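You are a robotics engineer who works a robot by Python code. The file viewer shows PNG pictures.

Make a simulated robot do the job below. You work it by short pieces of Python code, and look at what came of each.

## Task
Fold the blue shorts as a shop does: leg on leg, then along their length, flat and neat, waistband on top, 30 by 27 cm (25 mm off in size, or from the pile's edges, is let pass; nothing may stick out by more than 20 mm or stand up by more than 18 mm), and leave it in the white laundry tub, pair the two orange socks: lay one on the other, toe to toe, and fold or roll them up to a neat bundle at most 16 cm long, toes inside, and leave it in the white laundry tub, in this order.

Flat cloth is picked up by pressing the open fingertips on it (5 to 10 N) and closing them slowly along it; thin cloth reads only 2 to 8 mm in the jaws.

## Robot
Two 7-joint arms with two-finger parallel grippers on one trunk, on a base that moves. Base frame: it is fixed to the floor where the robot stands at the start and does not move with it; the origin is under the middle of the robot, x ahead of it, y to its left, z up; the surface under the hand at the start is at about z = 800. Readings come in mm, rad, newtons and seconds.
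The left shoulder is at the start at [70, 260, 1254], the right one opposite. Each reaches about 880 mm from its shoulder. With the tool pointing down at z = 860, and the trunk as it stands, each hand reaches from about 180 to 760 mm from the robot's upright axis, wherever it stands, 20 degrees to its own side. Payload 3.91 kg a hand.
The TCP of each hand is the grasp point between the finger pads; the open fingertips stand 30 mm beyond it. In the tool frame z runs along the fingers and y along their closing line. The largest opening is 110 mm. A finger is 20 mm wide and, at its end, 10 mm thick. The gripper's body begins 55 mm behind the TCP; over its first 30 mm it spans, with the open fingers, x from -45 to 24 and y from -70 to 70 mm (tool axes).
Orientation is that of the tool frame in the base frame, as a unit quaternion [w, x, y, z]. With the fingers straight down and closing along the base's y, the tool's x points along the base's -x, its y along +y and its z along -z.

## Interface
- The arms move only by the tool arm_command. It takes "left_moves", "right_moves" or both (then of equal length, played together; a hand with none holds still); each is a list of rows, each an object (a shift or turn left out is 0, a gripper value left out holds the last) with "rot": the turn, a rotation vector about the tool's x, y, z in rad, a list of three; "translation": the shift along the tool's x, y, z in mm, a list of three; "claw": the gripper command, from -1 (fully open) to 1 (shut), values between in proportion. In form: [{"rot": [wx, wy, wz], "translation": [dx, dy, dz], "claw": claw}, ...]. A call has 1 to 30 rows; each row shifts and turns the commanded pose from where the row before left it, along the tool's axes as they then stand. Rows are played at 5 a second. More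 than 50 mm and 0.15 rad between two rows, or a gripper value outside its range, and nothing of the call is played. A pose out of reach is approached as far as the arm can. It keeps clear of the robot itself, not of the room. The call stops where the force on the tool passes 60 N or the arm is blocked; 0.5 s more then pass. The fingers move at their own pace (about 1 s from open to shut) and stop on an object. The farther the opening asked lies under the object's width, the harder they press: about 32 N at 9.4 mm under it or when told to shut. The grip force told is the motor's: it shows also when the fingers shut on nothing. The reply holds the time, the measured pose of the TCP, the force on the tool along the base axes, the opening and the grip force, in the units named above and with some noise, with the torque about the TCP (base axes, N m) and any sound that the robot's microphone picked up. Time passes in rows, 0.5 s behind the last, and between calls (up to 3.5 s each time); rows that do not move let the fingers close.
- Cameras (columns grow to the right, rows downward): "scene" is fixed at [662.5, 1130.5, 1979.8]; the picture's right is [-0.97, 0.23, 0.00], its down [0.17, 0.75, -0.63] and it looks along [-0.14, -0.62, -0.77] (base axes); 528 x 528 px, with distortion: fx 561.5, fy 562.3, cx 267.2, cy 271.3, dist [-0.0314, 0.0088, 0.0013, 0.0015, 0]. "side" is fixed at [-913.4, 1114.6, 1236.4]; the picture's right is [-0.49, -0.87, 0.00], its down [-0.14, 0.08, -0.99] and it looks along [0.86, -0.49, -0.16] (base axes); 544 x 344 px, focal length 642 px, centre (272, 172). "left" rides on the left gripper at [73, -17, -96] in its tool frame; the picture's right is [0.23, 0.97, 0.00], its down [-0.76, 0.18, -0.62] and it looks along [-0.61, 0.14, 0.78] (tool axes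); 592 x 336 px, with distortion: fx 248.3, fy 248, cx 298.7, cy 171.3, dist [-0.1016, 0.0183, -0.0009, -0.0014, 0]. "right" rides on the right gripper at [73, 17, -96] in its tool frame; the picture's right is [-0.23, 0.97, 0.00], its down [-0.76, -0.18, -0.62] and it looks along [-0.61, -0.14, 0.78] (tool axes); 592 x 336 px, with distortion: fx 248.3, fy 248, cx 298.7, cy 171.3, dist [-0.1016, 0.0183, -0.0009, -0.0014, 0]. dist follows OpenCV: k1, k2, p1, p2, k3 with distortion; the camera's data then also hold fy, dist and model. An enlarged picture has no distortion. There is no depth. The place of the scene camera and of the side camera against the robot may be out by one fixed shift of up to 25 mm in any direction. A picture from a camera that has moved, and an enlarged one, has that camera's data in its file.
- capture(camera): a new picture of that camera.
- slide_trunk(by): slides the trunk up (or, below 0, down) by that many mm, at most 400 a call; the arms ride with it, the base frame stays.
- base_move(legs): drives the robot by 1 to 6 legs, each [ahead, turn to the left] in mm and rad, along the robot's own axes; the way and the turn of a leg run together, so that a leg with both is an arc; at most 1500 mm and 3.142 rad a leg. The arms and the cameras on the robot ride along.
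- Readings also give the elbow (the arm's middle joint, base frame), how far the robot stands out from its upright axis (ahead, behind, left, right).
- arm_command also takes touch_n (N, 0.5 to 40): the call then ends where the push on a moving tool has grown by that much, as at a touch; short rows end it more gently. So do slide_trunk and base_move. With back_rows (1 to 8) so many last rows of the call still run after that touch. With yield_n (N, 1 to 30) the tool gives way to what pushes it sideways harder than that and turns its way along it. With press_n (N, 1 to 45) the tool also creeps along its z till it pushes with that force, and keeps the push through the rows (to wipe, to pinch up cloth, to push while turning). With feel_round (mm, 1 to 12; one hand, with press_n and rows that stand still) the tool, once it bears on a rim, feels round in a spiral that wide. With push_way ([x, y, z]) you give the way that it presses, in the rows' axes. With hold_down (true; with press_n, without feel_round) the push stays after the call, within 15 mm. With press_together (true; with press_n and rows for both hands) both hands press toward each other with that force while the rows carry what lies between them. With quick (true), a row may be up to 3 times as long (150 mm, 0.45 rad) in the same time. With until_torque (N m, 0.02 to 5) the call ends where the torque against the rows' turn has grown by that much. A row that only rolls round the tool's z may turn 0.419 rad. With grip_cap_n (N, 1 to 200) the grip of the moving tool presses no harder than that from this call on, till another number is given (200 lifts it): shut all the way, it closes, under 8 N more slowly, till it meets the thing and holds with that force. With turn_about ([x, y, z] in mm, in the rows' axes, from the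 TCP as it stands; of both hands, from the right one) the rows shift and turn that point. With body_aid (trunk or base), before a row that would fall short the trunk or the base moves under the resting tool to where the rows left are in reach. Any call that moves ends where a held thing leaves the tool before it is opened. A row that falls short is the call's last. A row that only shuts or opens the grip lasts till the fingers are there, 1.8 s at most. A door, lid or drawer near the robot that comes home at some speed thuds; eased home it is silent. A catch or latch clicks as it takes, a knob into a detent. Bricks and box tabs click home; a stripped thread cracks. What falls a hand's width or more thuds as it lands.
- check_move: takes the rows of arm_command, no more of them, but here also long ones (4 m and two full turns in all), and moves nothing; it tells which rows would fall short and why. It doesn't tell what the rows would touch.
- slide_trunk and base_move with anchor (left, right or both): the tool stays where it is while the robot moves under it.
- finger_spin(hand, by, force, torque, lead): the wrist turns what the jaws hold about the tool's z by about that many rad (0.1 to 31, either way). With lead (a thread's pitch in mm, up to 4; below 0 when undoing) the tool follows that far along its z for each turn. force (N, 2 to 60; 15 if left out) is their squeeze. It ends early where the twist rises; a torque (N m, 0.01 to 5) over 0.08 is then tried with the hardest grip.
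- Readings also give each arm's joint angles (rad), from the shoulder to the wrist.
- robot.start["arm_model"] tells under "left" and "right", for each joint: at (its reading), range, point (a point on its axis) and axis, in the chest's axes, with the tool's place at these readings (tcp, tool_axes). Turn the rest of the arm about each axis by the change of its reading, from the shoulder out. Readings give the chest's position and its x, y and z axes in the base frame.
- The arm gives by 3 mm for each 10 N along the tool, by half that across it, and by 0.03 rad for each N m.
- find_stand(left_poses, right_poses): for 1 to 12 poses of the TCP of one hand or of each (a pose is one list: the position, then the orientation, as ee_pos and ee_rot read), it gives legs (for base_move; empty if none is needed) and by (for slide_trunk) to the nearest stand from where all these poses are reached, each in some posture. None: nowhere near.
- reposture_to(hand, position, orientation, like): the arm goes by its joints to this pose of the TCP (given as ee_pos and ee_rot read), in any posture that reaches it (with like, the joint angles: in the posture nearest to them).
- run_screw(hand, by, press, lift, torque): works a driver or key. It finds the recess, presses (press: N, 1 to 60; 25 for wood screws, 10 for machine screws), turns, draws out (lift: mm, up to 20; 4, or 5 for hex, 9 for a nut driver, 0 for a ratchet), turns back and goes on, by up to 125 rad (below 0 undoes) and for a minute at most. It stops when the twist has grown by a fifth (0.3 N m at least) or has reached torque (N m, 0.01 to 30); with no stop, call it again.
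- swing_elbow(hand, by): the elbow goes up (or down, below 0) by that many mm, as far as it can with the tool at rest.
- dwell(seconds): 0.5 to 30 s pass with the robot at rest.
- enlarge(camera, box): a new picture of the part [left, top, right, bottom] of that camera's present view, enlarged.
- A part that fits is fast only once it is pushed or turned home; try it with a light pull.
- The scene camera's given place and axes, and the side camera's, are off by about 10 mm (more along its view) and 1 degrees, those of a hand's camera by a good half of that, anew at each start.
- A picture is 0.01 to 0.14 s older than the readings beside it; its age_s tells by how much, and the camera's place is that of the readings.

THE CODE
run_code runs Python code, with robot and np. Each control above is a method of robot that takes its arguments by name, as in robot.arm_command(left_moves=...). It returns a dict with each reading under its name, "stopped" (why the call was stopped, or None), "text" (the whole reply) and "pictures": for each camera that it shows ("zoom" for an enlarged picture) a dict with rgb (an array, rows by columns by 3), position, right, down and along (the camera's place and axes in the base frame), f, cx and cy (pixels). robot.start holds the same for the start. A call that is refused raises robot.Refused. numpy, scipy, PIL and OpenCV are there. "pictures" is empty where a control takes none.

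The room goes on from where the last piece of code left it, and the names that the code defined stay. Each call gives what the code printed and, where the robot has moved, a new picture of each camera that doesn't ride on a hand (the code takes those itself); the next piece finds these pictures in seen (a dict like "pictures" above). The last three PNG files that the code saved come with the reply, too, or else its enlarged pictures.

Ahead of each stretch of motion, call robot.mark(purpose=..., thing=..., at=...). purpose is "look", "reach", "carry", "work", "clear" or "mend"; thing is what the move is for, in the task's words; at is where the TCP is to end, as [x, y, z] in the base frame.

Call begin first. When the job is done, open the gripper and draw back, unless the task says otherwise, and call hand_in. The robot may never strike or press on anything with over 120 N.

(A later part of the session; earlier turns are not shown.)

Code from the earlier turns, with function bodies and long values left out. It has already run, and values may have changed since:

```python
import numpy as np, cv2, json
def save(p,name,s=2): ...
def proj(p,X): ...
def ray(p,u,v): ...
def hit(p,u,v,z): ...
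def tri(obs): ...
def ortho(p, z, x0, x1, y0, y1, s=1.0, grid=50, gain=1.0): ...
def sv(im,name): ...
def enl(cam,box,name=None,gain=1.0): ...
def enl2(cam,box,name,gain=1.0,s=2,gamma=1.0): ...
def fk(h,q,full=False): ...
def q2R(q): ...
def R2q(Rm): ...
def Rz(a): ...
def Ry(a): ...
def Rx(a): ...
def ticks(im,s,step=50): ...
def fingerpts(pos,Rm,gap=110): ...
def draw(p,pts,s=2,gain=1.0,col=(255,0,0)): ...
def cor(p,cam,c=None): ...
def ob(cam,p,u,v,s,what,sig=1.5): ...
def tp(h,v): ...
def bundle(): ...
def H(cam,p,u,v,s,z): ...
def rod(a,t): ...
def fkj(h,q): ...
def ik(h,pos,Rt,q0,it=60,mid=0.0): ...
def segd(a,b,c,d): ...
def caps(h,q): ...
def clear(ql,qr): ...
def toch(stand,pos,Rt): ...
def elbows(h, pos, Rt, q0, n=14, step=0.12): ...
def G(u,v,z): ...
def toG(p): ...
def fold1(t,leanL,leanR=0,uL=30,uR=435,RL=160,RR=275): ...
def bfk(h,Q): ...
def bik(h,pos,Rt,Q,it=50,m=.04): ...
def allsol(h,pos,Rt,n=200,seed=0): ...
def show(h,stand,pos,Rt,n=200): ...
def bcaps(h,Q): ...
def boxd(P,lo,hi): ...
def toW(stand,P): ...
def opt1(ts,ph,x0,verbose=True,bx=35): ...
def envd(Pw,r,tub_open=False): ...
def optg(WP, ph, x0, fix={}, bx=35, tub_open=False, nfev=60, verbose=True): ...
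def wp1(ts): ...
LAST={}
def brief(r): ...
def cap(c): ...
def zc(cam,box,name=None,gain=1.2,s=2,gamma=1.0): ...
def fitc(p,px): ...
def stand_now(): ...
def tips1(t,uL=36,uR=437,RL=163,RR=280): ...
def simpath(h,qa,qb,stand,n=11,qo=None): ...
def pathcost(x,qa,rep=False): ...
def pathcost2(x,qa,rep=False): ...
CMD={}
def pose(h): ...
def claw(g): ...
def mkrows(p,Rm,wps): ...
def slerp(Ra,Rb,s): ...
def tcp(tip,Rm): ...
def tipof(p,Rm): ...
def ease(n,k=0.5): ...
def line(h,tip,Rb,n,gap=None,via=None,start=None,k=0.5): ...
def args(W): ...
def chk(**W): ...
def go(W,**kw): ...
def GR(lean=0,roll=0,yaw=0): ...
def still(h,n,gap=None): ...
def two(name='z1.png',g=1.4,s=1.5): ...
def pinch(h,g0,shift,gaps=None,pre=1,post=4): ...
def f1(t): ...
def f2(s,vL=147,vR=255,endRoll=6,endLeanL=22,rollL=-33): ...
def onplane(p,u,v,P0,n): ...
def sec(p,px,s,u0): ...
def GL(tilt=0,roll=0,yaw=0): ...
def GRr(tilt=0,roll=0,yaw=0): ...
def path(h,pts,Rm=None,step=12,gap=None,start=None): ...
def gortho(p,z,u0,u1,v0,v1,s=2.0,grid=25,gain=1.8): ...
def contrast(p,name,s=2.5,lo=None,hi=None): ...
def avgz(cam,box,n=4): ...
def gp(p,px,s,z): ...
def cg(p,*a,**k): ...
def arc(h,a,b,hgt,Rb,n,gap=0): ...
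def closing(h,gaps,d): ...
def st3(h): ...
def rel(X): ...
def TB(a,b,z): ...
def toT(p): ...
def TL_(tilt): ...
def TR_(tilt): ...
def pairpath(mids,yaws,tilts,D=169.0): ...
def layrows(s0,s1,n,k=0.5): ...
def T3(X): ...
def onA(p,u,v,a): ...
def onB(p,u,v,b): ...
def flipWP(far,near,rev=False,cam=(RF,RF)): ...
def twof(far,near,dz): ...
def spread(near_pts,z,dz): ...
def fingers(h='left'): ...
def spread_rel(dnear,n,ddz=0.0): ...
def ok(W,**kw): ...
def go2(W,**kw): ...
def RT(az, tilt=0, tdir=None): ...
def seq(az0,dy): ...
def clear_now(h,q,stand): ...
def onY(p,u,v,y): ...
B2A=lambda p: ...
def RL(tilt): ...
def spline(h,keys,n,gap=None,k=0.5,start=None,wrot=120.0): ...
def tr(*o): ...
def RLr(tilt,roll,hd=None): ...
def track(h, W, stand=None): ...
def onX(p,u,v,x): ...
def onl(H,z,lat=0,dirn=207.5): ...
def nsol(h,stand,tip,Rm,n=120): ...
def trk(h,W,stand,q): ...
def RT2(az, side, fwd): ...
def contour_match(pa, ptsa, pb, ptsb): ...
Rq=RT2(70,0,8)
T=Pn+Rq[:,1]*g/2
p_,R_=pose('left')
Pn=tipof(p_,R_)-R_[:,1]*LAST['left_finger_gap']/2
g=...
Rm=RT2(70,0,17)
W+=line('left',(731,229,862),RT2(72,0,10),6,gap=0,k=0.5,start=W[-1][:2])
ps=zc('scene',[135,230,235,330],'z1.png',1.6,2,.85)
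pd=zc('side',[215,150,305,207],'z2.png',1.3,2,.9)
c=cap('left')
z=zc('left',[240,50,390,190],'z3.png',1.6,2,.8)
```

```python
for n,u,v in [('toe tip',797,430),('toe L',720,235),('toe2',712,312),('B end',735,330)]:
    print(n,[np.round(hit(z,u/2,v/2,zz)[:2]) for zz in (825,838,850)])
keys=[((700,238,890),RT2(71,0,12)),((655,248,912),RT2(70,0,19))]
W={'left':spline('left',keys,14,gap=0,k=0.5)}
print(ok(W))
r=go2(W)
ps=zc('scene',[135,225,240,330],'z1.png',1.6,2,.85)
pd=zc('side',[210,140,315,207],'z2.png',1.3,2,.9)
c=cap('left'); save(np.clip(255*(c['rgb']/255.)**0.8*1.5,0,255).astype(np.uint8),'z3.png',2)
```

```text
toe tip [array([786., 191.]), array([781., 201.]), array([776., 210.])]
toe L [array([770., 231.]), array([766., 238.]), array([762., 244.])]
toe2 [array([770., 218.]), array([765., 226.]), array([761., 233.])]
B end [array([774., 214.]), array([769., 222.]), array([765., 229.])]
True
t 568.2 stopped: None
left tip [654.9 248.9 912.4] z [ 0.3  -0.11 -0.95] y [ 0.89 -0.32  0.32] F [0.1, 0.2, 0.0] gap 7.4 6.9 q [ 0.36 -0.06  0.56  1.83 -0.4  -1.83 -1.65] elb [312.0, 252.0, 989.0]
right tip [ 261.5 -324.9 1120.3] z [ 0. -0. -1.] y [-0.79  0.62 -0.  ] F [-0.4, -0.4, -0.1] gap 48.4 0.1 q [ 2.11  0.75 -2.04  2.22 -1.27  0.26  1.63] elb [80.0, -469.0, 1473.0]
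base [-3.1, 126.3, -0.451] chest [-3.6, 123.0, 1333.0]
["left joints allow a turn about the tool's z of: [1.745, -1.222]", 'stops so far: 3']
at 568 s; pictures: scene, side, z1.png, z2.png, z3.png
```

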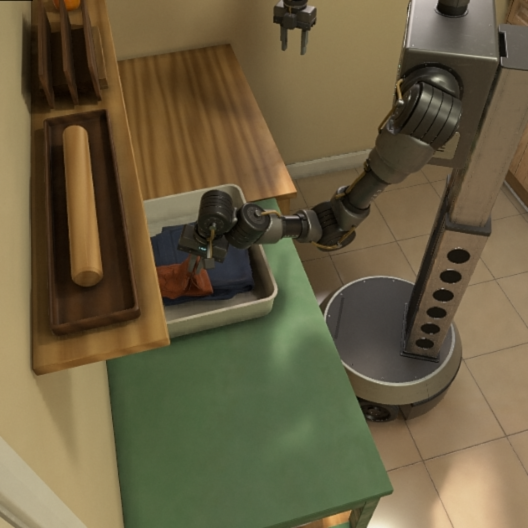

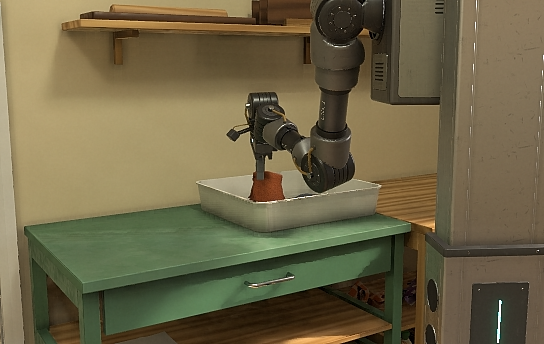

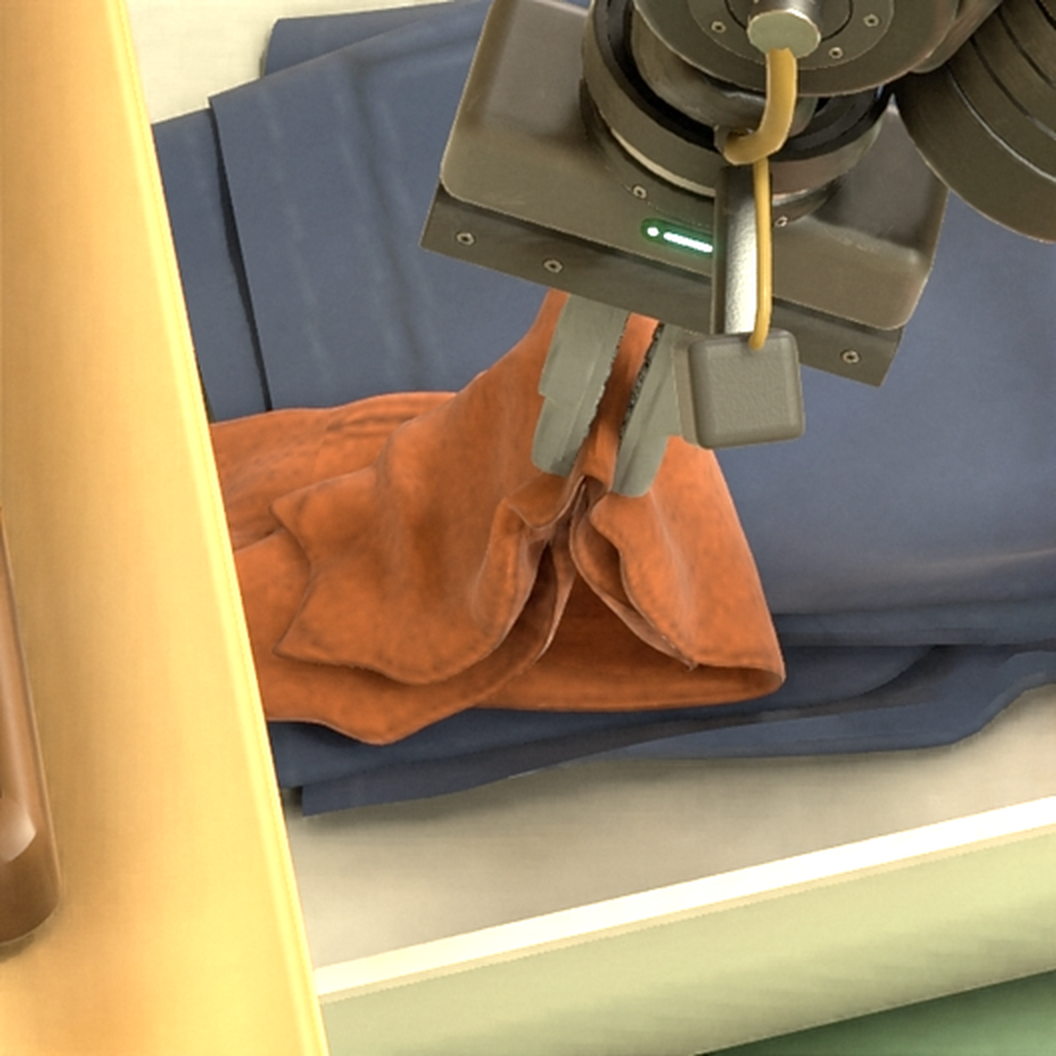

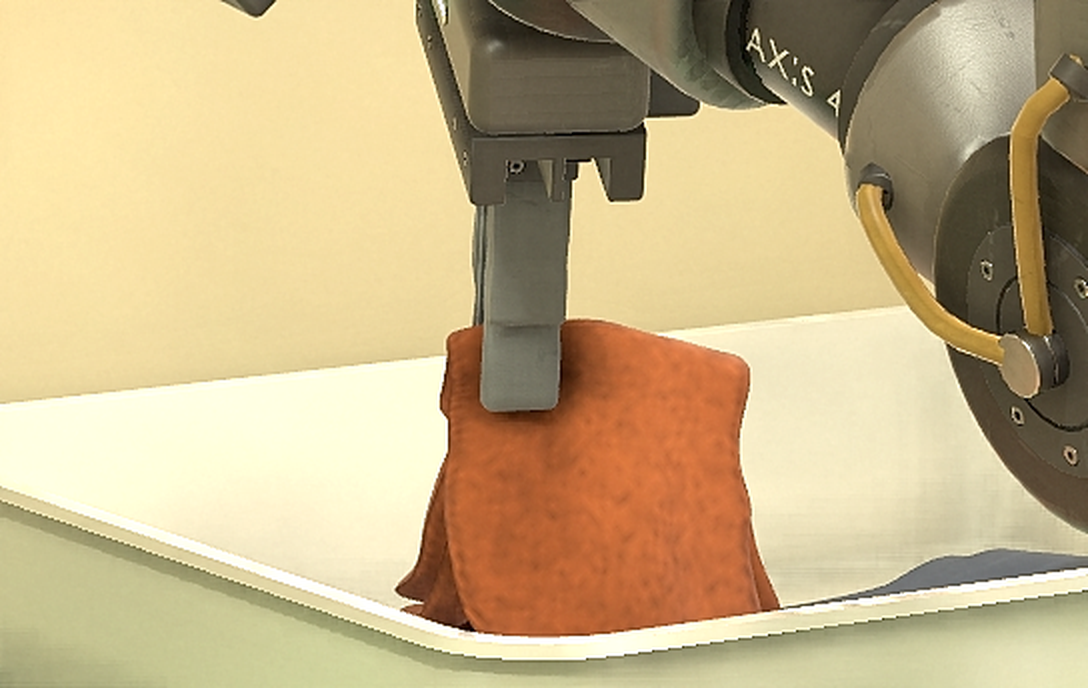

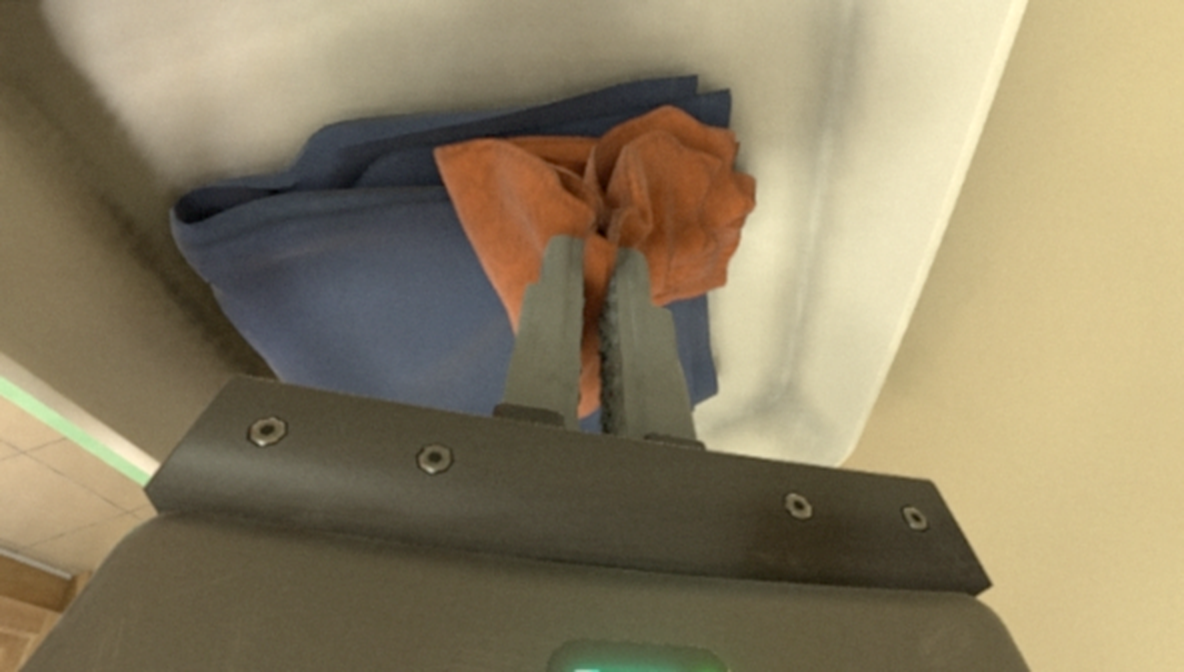

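```python
z=zc('left',[270,40,400,170],'z2.png',1.6,2,.8)
W={'left':line('left',(652,247,940),RT2(70,0,22),7,gap=0,k=0.6)}
r=go2(W)
ps=zc('scene',[135,225,240,330],'z1.png',1.6,2,.85)
pd=zc('side',[210,140,315,207],'z2.png',1.3,2,.9)
c=cap('left'); z=zc('left',[270,40,400,170],'z3.png',1.6,2,.8)
```

```text
t 570.0 stopped: None
left tip [652.1 246.8 940. ] z [ 0.35 -0.12 -0.93] y [ 0.87 -0.32  0.37] F [-0.2, 0.3, -0.1] gap 7.4 6.1 q [ 0.38 -0.09  0.58  1.92 -0.4  -1.86 -1.69] elb [312.0, 240.0, 991.0]
right tip [ 261.5 -324.8 1120.3] z [ 0. -0. -1.] y [-0.79  0.62 -0.  ] F [-0.5, -0.1, 0.0] gap 48.4 0.0 q [ 2.11  0.75 -2.04  2.22 -1.27  0.26  1.63] elb [80.0, -469.0, 1473.0]
base [-3.1, 126.3, -0.451] chest [-3.6, 123.0, 1333.0]
["left joints allow a turn about the tool's z of: [1.571, -1.047]", 'stops so far: 3']
at 570 s; pictures: scene, side, z1.png, z2.png, z3.png
```

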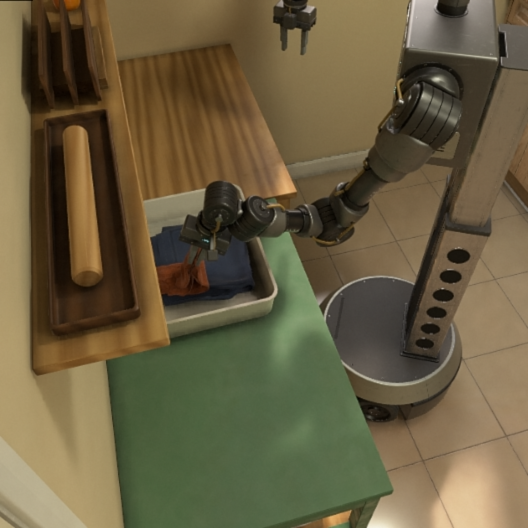

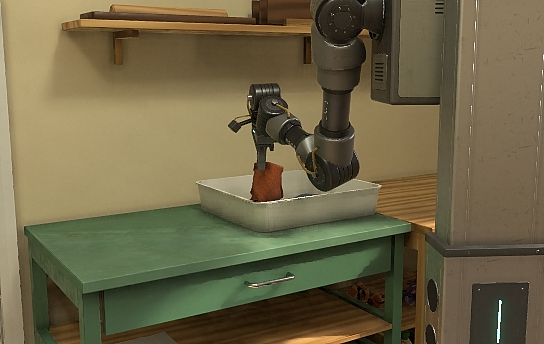

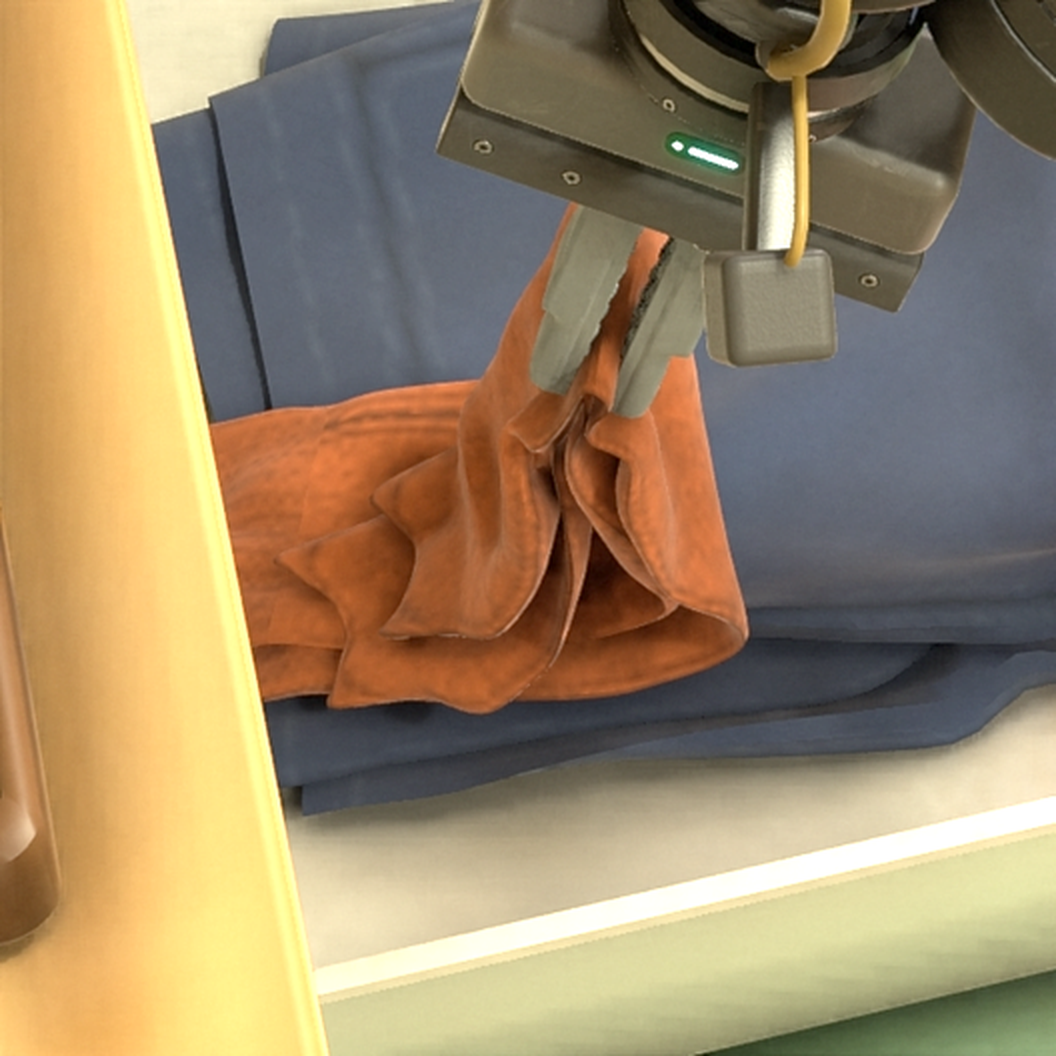

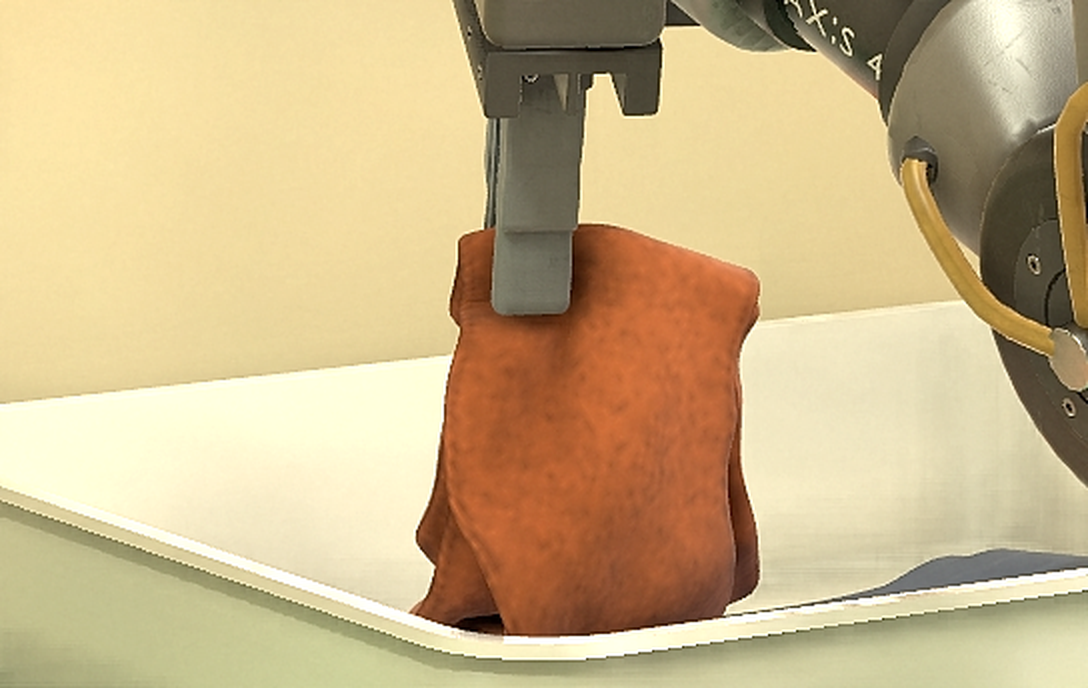

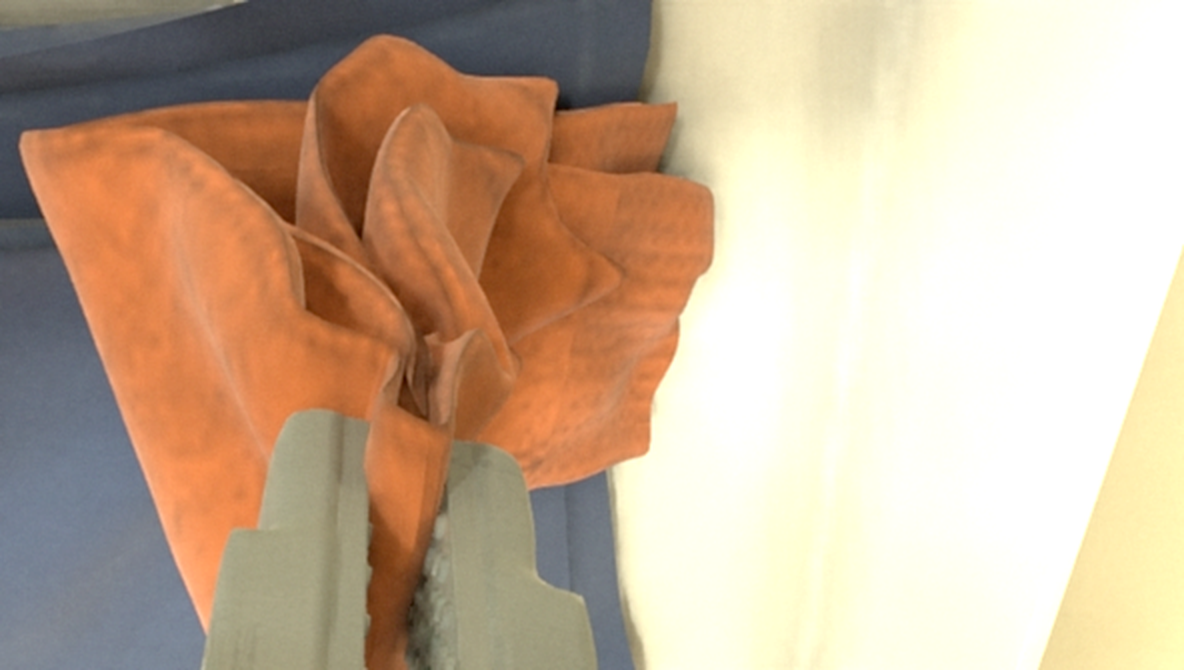

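```python
print('lower toe R',tr((ps,276,558),(z,622,272)))
print('lower toe L',tr((ps,330,705),(z,555,82)))
print('lower side',tr((ps,482,712),(z,385,36)))
print('upper toe L',tr((ps,381,632),(z,524,163)))
print('upper side',tr((ps,490,638),(z,415,104)))
print('heel',tr((ps,748,632),(z,22,135)))
for n,u,v in [('A end L',676,103),('B end L',712,192),('B end M',712,265),('B end R',648,452)]:
    print(n,[np.round(hit(z,u/2,v/2,zz)[:2]) for zz in (820,830,840)])
print(np.round(hit(ps,372/2,497/2,850)))
```

```text
lower toe R (array([738., 207., 843.]), [1.1, 1.1])
lower toe L (array([731., 243., 826.]), [0.5, 0.5])
lower side (array([692., 262., 837.]), [0.9, 0.9])
upper toe L (array([714., 238., 845.]), [0.4, 0.4])
upper side (array([687., 261., 864.]), [0.7, 0.7])
heel (array([625., 269., 860.]), [0.3, 0.3])
A end L [array([762., 230.]), array([756., 235.]), array([750., 239.])]
B end L [array([773., 207.]), array([767., 213.]), array([760., 219.])]
B end M [array([775., 189.]), array([768., 195.]), array([762., 202.])]
B end R [array([761., 139.]), array([754., 147.]), array([748., 156.])]
[712. 197. 850.]
at 570 s; pictures: none, as the robot has not moved
```

```python
keys=[((660,243,913),RT2(71,0,15)),((690,239,890),RT2(73,0,7))]
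W={'left':spline('left',keys,12,gap=0,k=0.5)}
robot.mark(purpose='mend',thing='orange socks',at=[float(x) for x in tcp((757,232,862),RT(78))])
r=go2(W)
ps=zc('scene',[135,230,235,330],'z1.png',1.6,2,.85)
pd=zc('side',[215,150,305,207],'z2.png',1.3,2,.9)
c=cap('left'); z=zc('left',[250,30,400,170],'z3.png',1.6,2,.8)
```

```text
t 573.2 stopped: None
left tip [689.7 239.  890.2] z [ 0.12 -0.04 -0.99] y [ 0.95 -0.29  0.13] F [0.0, 1.2, 0.8] gap 7.4 6.2 q [ 0.5   0.07  0.42  1.49 -0.37 -1.87 -1.49] elb [372.0, 274.0, 1015.0]
right tip [ 261.5 -324.8 1120.3] z [ 0. -0. -1.] y [-0.79  0.62 -0.  ] F [-0.4, -0.3, 0.2] gap 48.4 0.1 q [ 2.11  0.75 -2.04  2.22 -1.27  0.26  1.63] elb [80.0, -469.0, 1473.0]
base [-3.1, 126.3, -0.449] chest [-3.6, 123.0, 1333.0]
["left joints allow a turn about the tool's z of: [2.094, -1.047]", 'stops so far: 3']
at 573 s; pictures: scene, side, z1.png, z2.png, z3.png
```

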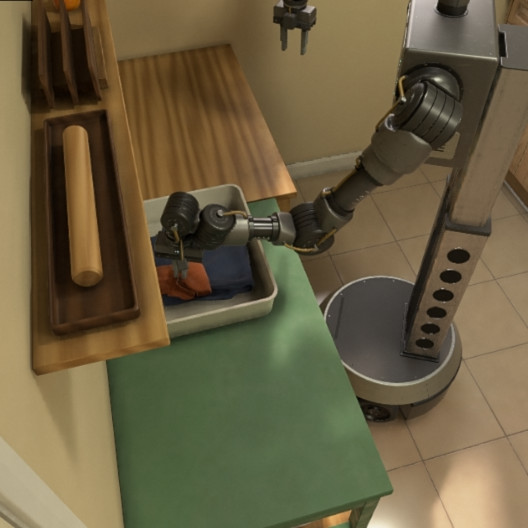

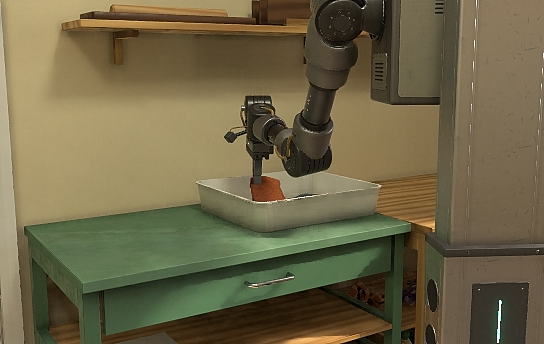

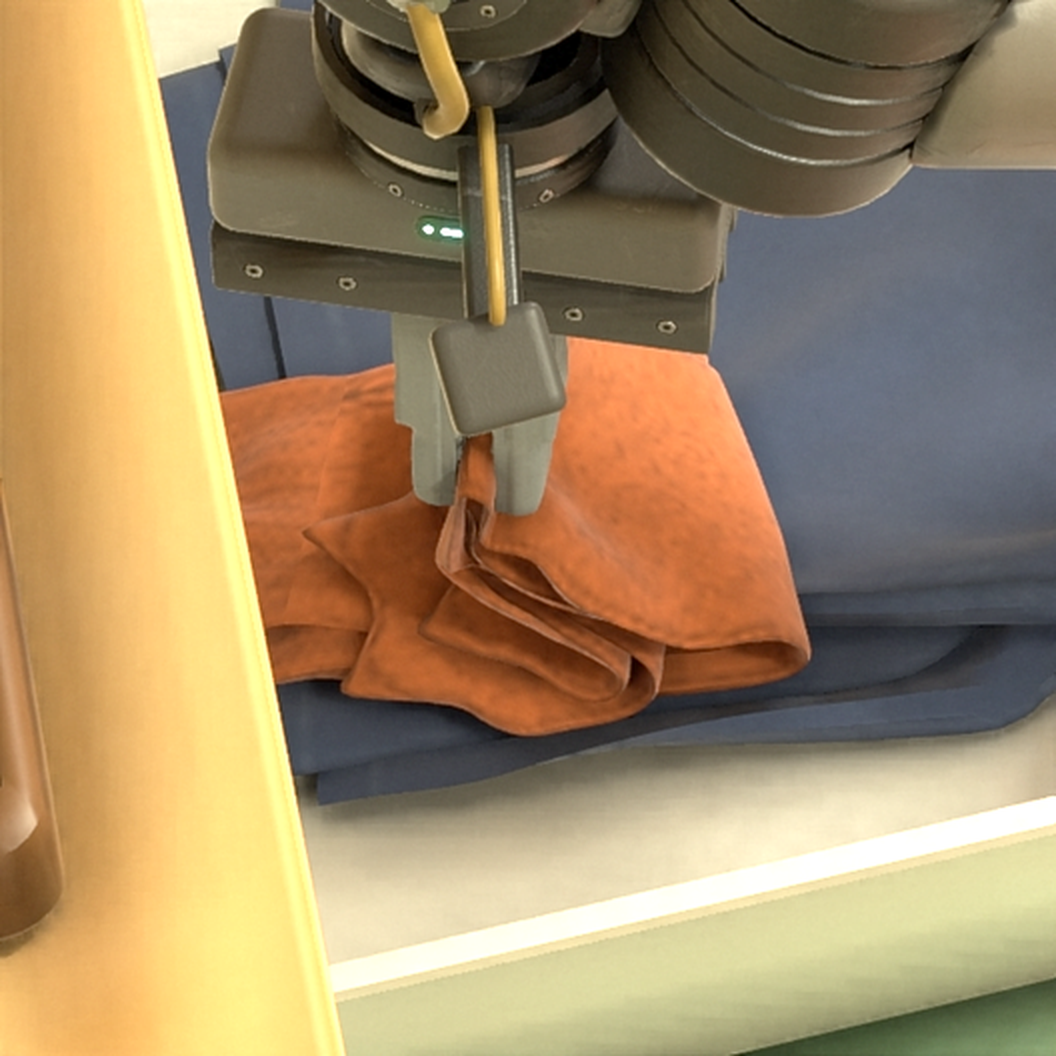

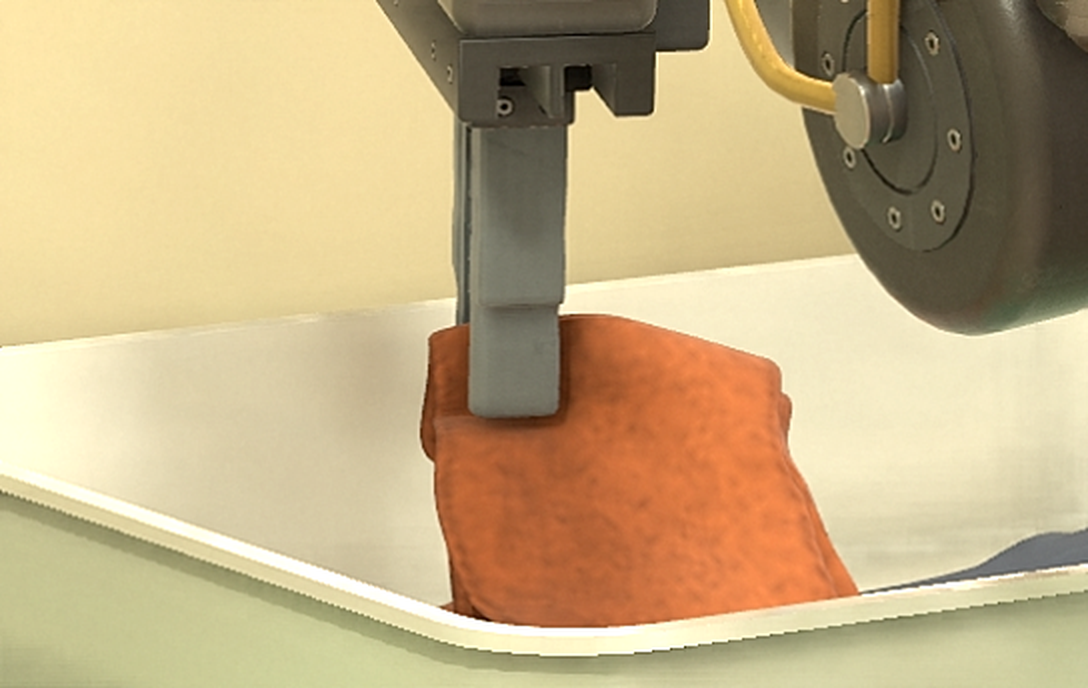

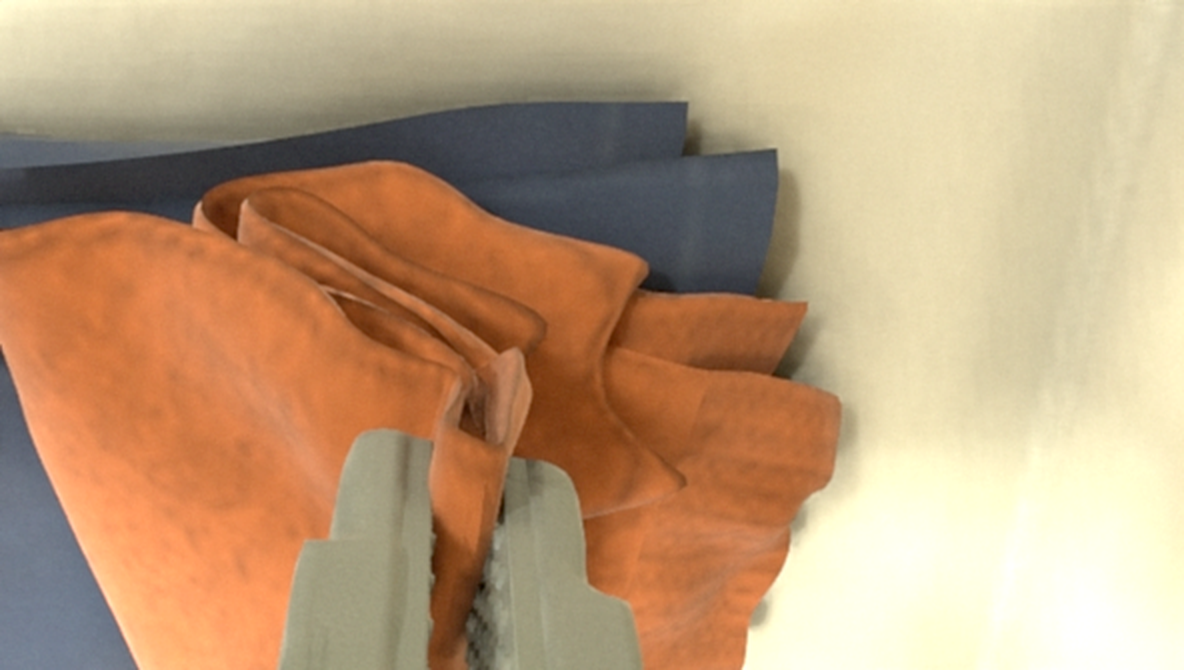

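```python
keys=[((725,237,877),RT2(76,0,2)),((757,234,858),RT2(78,0,-3))]
W={'left':spline('left',keys,13,gap=0,k=0.5)}
print(ok(W)); Q=track('left',W['left']); print(np.round(Q[-1],2),clear_now('left',Q[-1],stand_now())[0].min())
r=go2(W)
ps=zc('scene',[135,230,235,330],'z1.png',1.6,2,.85)
pd=zc('side',[215,150,305,207],'z2.png',1.3,2,.9)
c=cap('left'); save(np.clip(255*(c['rgb']/255.)**0.8*1.5,0,255).astype(np.uint8),'z3.png',2)
```

```text
True
[ 0.79  0.22  0.25  0.8  -0.27 -1.67 -1.39] 55.0
t 576.3 stopped: None
left tip [757.1 234.  857.9] z [-0.05  0.01 -1.  ] y [ 0.98 -0.21 -0.05] F [-0.2, 0.2, 0.3] gap 7.4 6.3 q [ 0.79  0.22  0.24  0.8  -0.27 -1.67 -1.39] elb [465.0, 288.0, 1096.0]
right tip [ 261.6 -324.9 1120.2] z [ 0. -0. -1.] y [-0.79  0.62 -0.  ] F [-0.7, -0.4, -0.3] gap 48.4 0.0 q [ 2.11  0.75 -2.04  2.22 -1.27  0.26  1.63] elb [80.0, -469.0, 1473.0]
base [-3.1, 126.3, -0.449] chest [-3.4, 122.9, 1333.0]
["left joints allow a turn about the tool's z of: [2.269, -5.585]", 'stops so far: 3']
at 576 s; pictures: scene, side, z1.png, z2.png, z3.png
```

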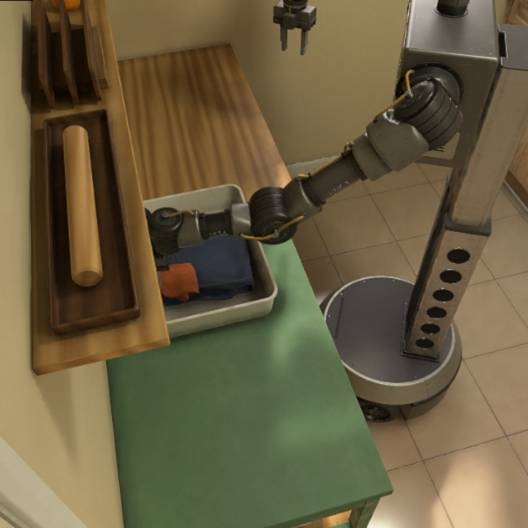

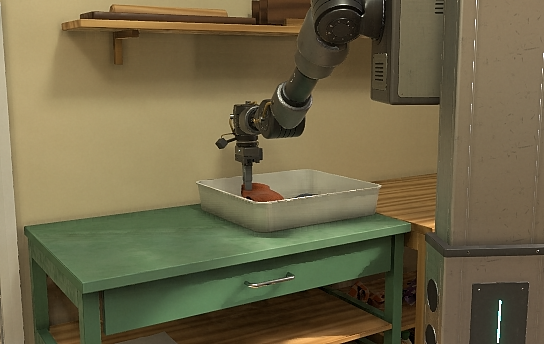

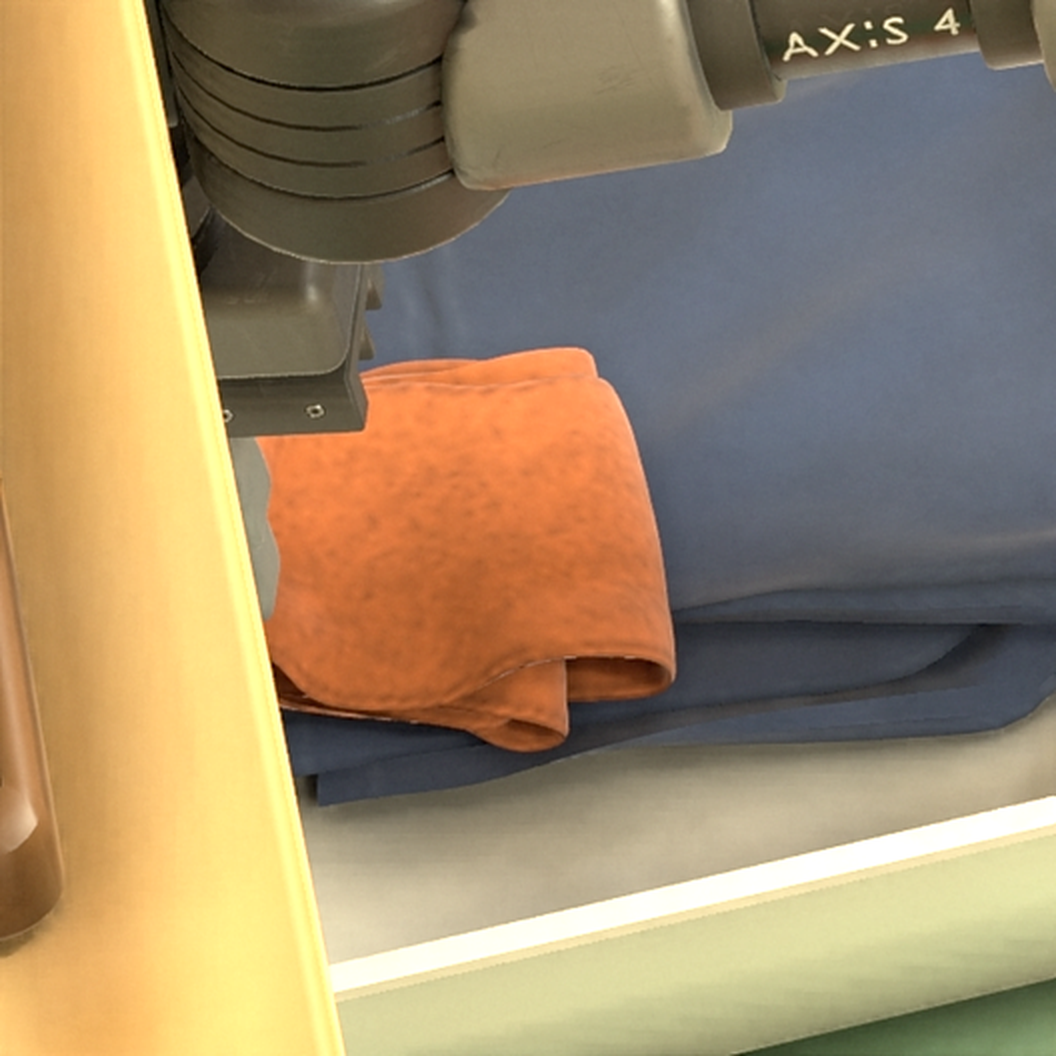

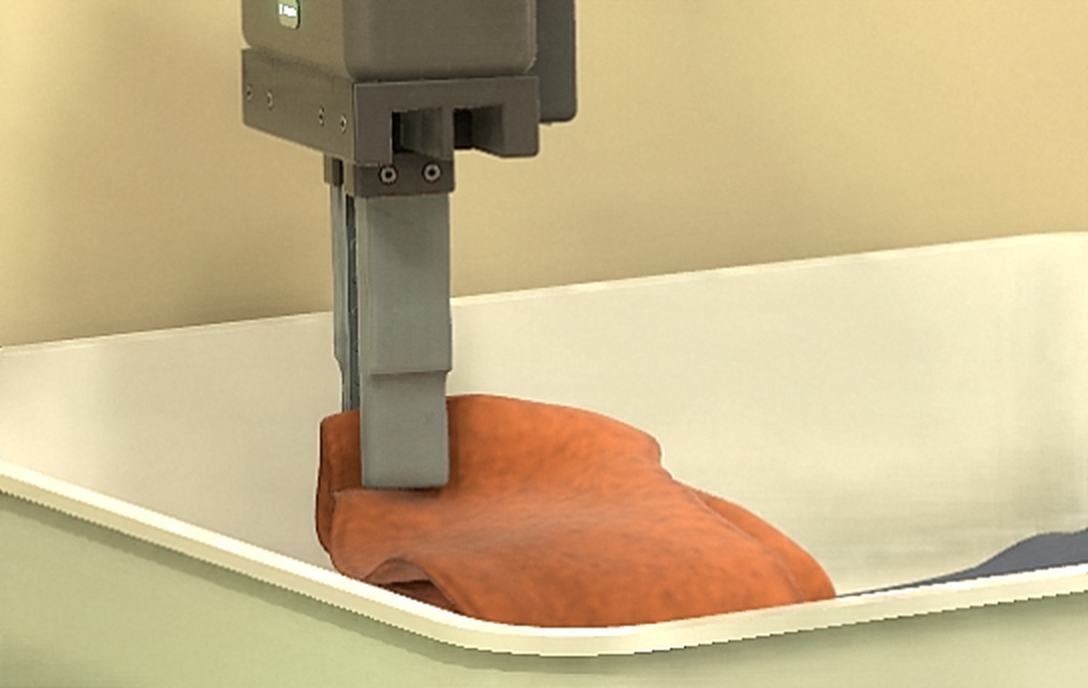

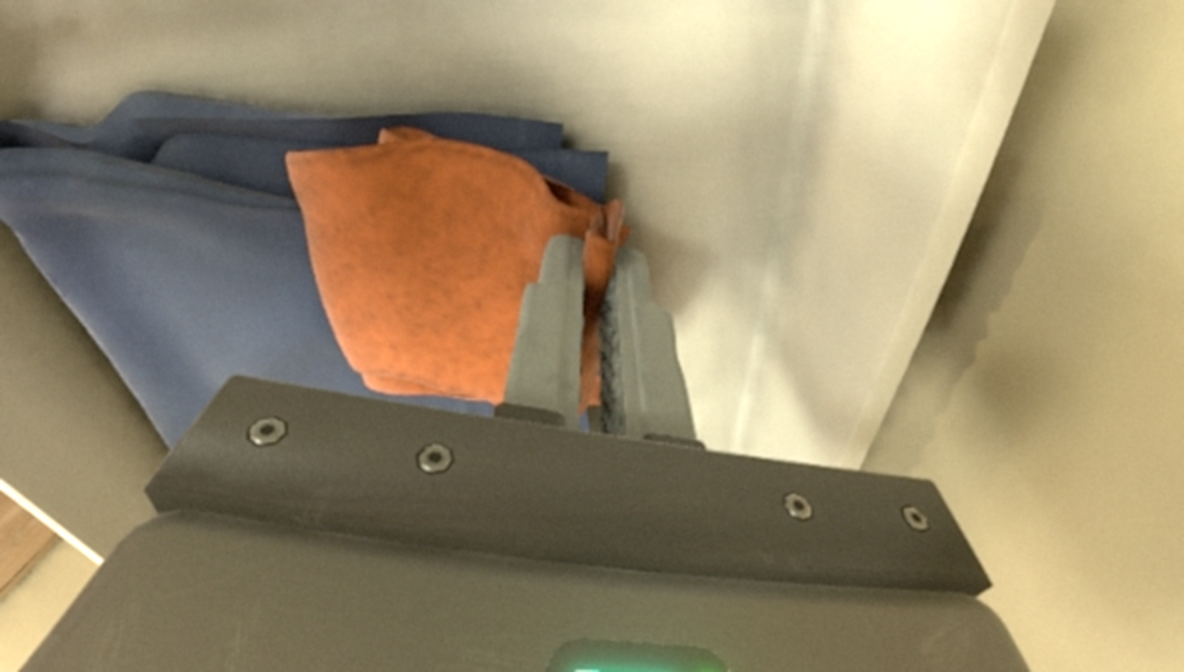

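```python
R1=RT2(78,0,-3); T1=np.array([758,233,848.])
robot.mark(purpose='clear',thing='orange socks',at=[float(x) for x in tcp((750,228,925),RT2(78,0,10))])
W1=line('left',T1,R1,4,gap=0,k=0.6)
u=R1[:,1]
W2=[(tcp(T1+u*d,R1),R1,g) for g,d in ((15,2),(20,5),(26,8),(32,11),(32,12))]
W3=line('left',(755,230,925),RT2(78,0,10),14,gap=32,via=(772,230,880),start=(W2[-1][0],W2[-1][1]),k=0.5)
W={'left':W1+W2+W3}
print(ok(W))
r=go2(W)
ps=zc('scene',[135,230,235,330],'z1.png',1.6,2,.85)
pd=zc('side',[215,150,305,207],'z2.png',1.3,2,.9)
c=cap('left'); save(np.clip(255*(c['rgb']/255.)**0.8*1.5,0,255).astype(np.uint8),'z3.png',2)
```

```text
True
t 581.2 stopped: None
left tip [755. 230. 925.] z [ 0.16 -0.04 -0.99] y [ 0.96 -0.21  0.17] F [-0.2, 0.0, -0.1] gap 32.4 0.1 q [ 0.66  0.15  0.35  1.29 -0.34 -1.79 -1.38] elb [426.0, 279.0, 1056.0]
right tip [ 261.5 -324.8 1120.3] z [ 0. -0. -1.] y [-0.79  0.62 -0.  ] F [-0.4, -0.5, -0.1] gap 48.4 0.0 q [ 2.11  0.75 -2.04  2.22 -1.27  0.26  1.63] elb [80.0, -469.0, 1473.0]
base [-3.1, 126.3, -0.451] chest [-3.6, 123.0, 1333.0]
["left joints allow a turn about the tool's z of: [2.443, -1.047]", 'stops so far: 3']
at 581 s; pictures: scene, side, z1.png, z2.png, z3.png
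```

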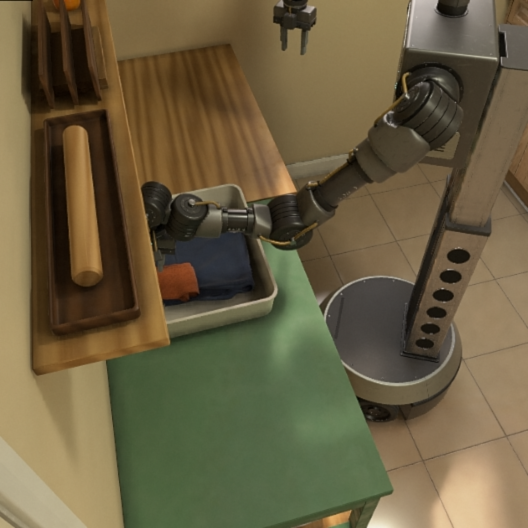

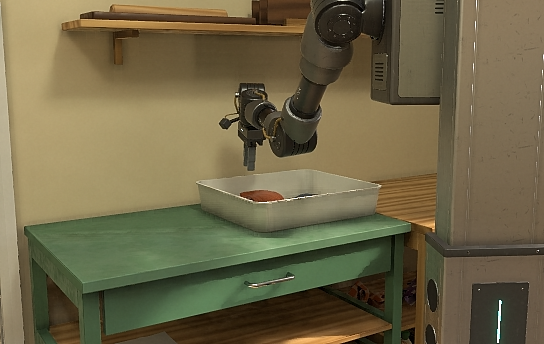

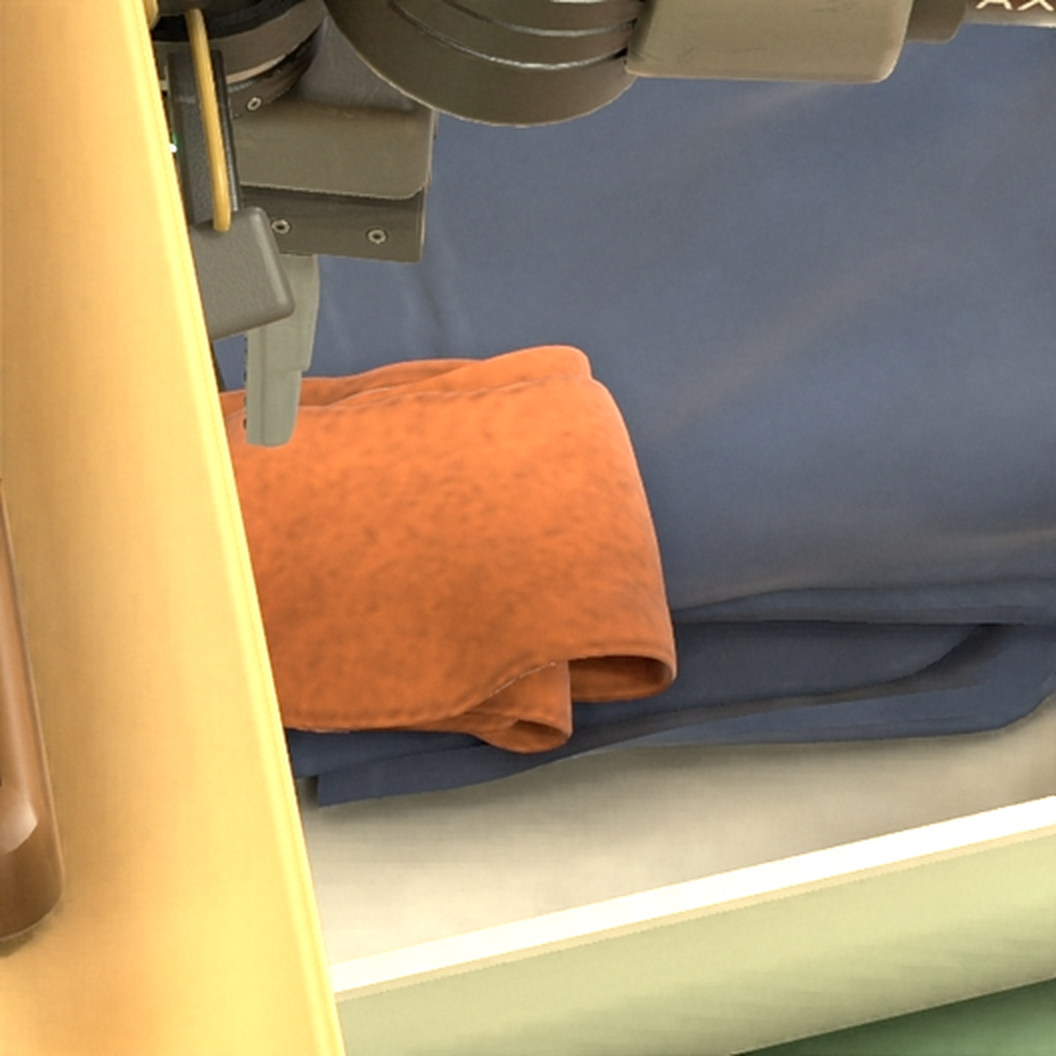

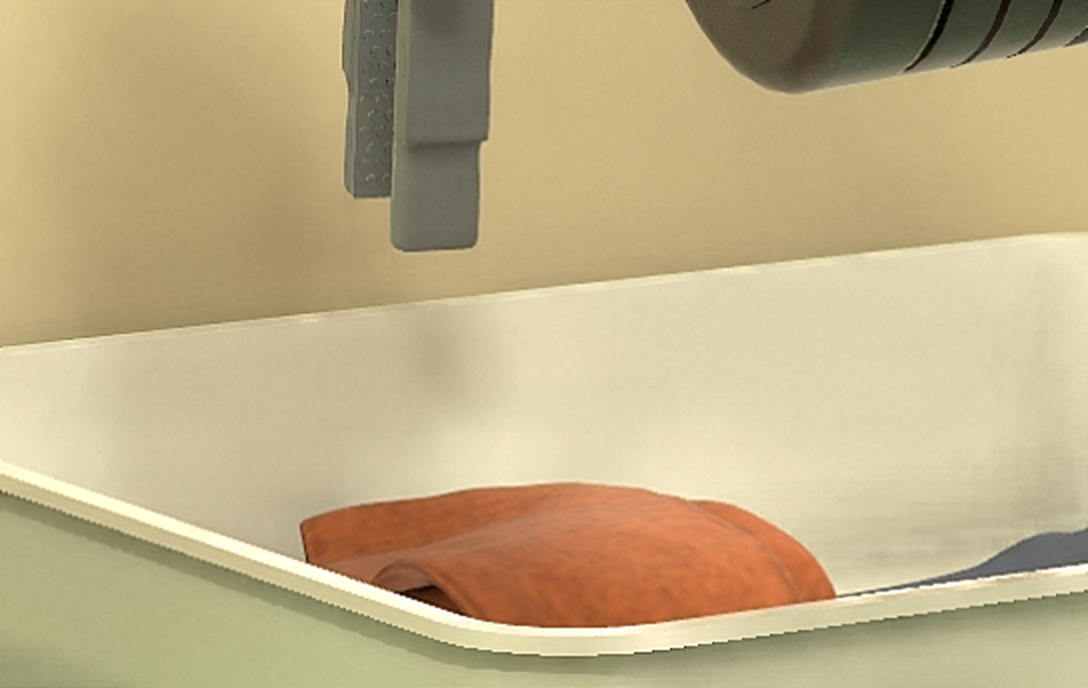

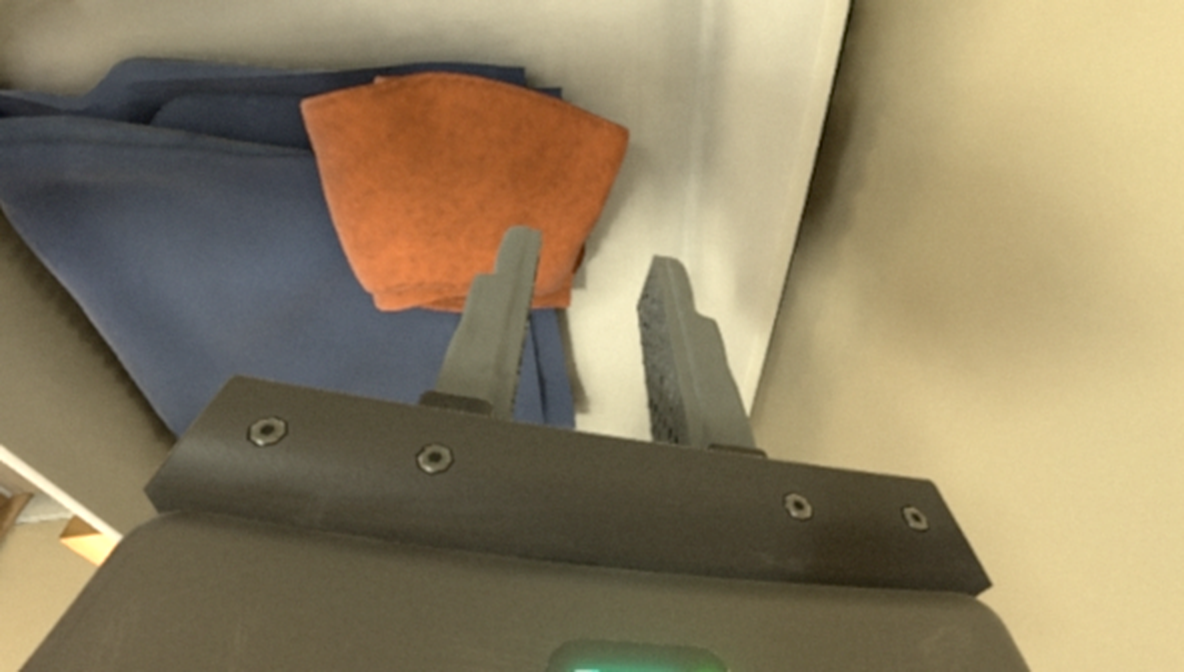

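```python
pts={}
pts['heel']=tr((ps,675,672),(c,302,102)); pts['back right']=tr((ps,585,355),(c,378,305)); pts['nose left']=tr((c,628,132),(pd,302,525)); pts['toe fold']=tr((ps,570,730),(c,377,79))
for k,v in pts.items(): print(k,v)
P=[v[0][:2] for v in pts.values()]
for n,u,v,zz in [('B end R',568,306,830),('B end',584,250,830),('left',440,72,845),('nose mid',595,215,848),('back',335,225,838),('back2',358,282,838)]:
    h=hit(c,u/2,v/2,zz)[:2]; P.append(h); print(n,np.round(h))
P=np.array(P,np.float32); print('rect',cv2.minAreaRect(P)); print('diam',max(np.linalg.norm(a-b) for a in P for b in P))
save(ortho(c,838,580,820,100,340,3.5,20,1.7),'z2.png',1)
pz=zc('scene',[150,260,200,310],'z1.png',1.7,2,.85)
```

```text
heel (array([652., 259., 831.]), [0.2, 0.2])
back right (array([660., 163., 840.]), [0.6, 0.6])
nose left (array([782., 244., 843.]), [0.4, 0.4])
toe fold (array([680., 264., 821.]), [0.5, 0.5])
B end R [757. 146.]
B end [766. 181.]
left [709. 270.]
nose mid [768. 209.]
back [652. 208.]
back2 [654. 177.]
rect ((710.0626220703125, 212.0699920654297), (114.00498962402344, 130.6326446533203), 80.02146911621094)
diam 154.46825
at 581 s; pictures: z2.png, z1.png
```

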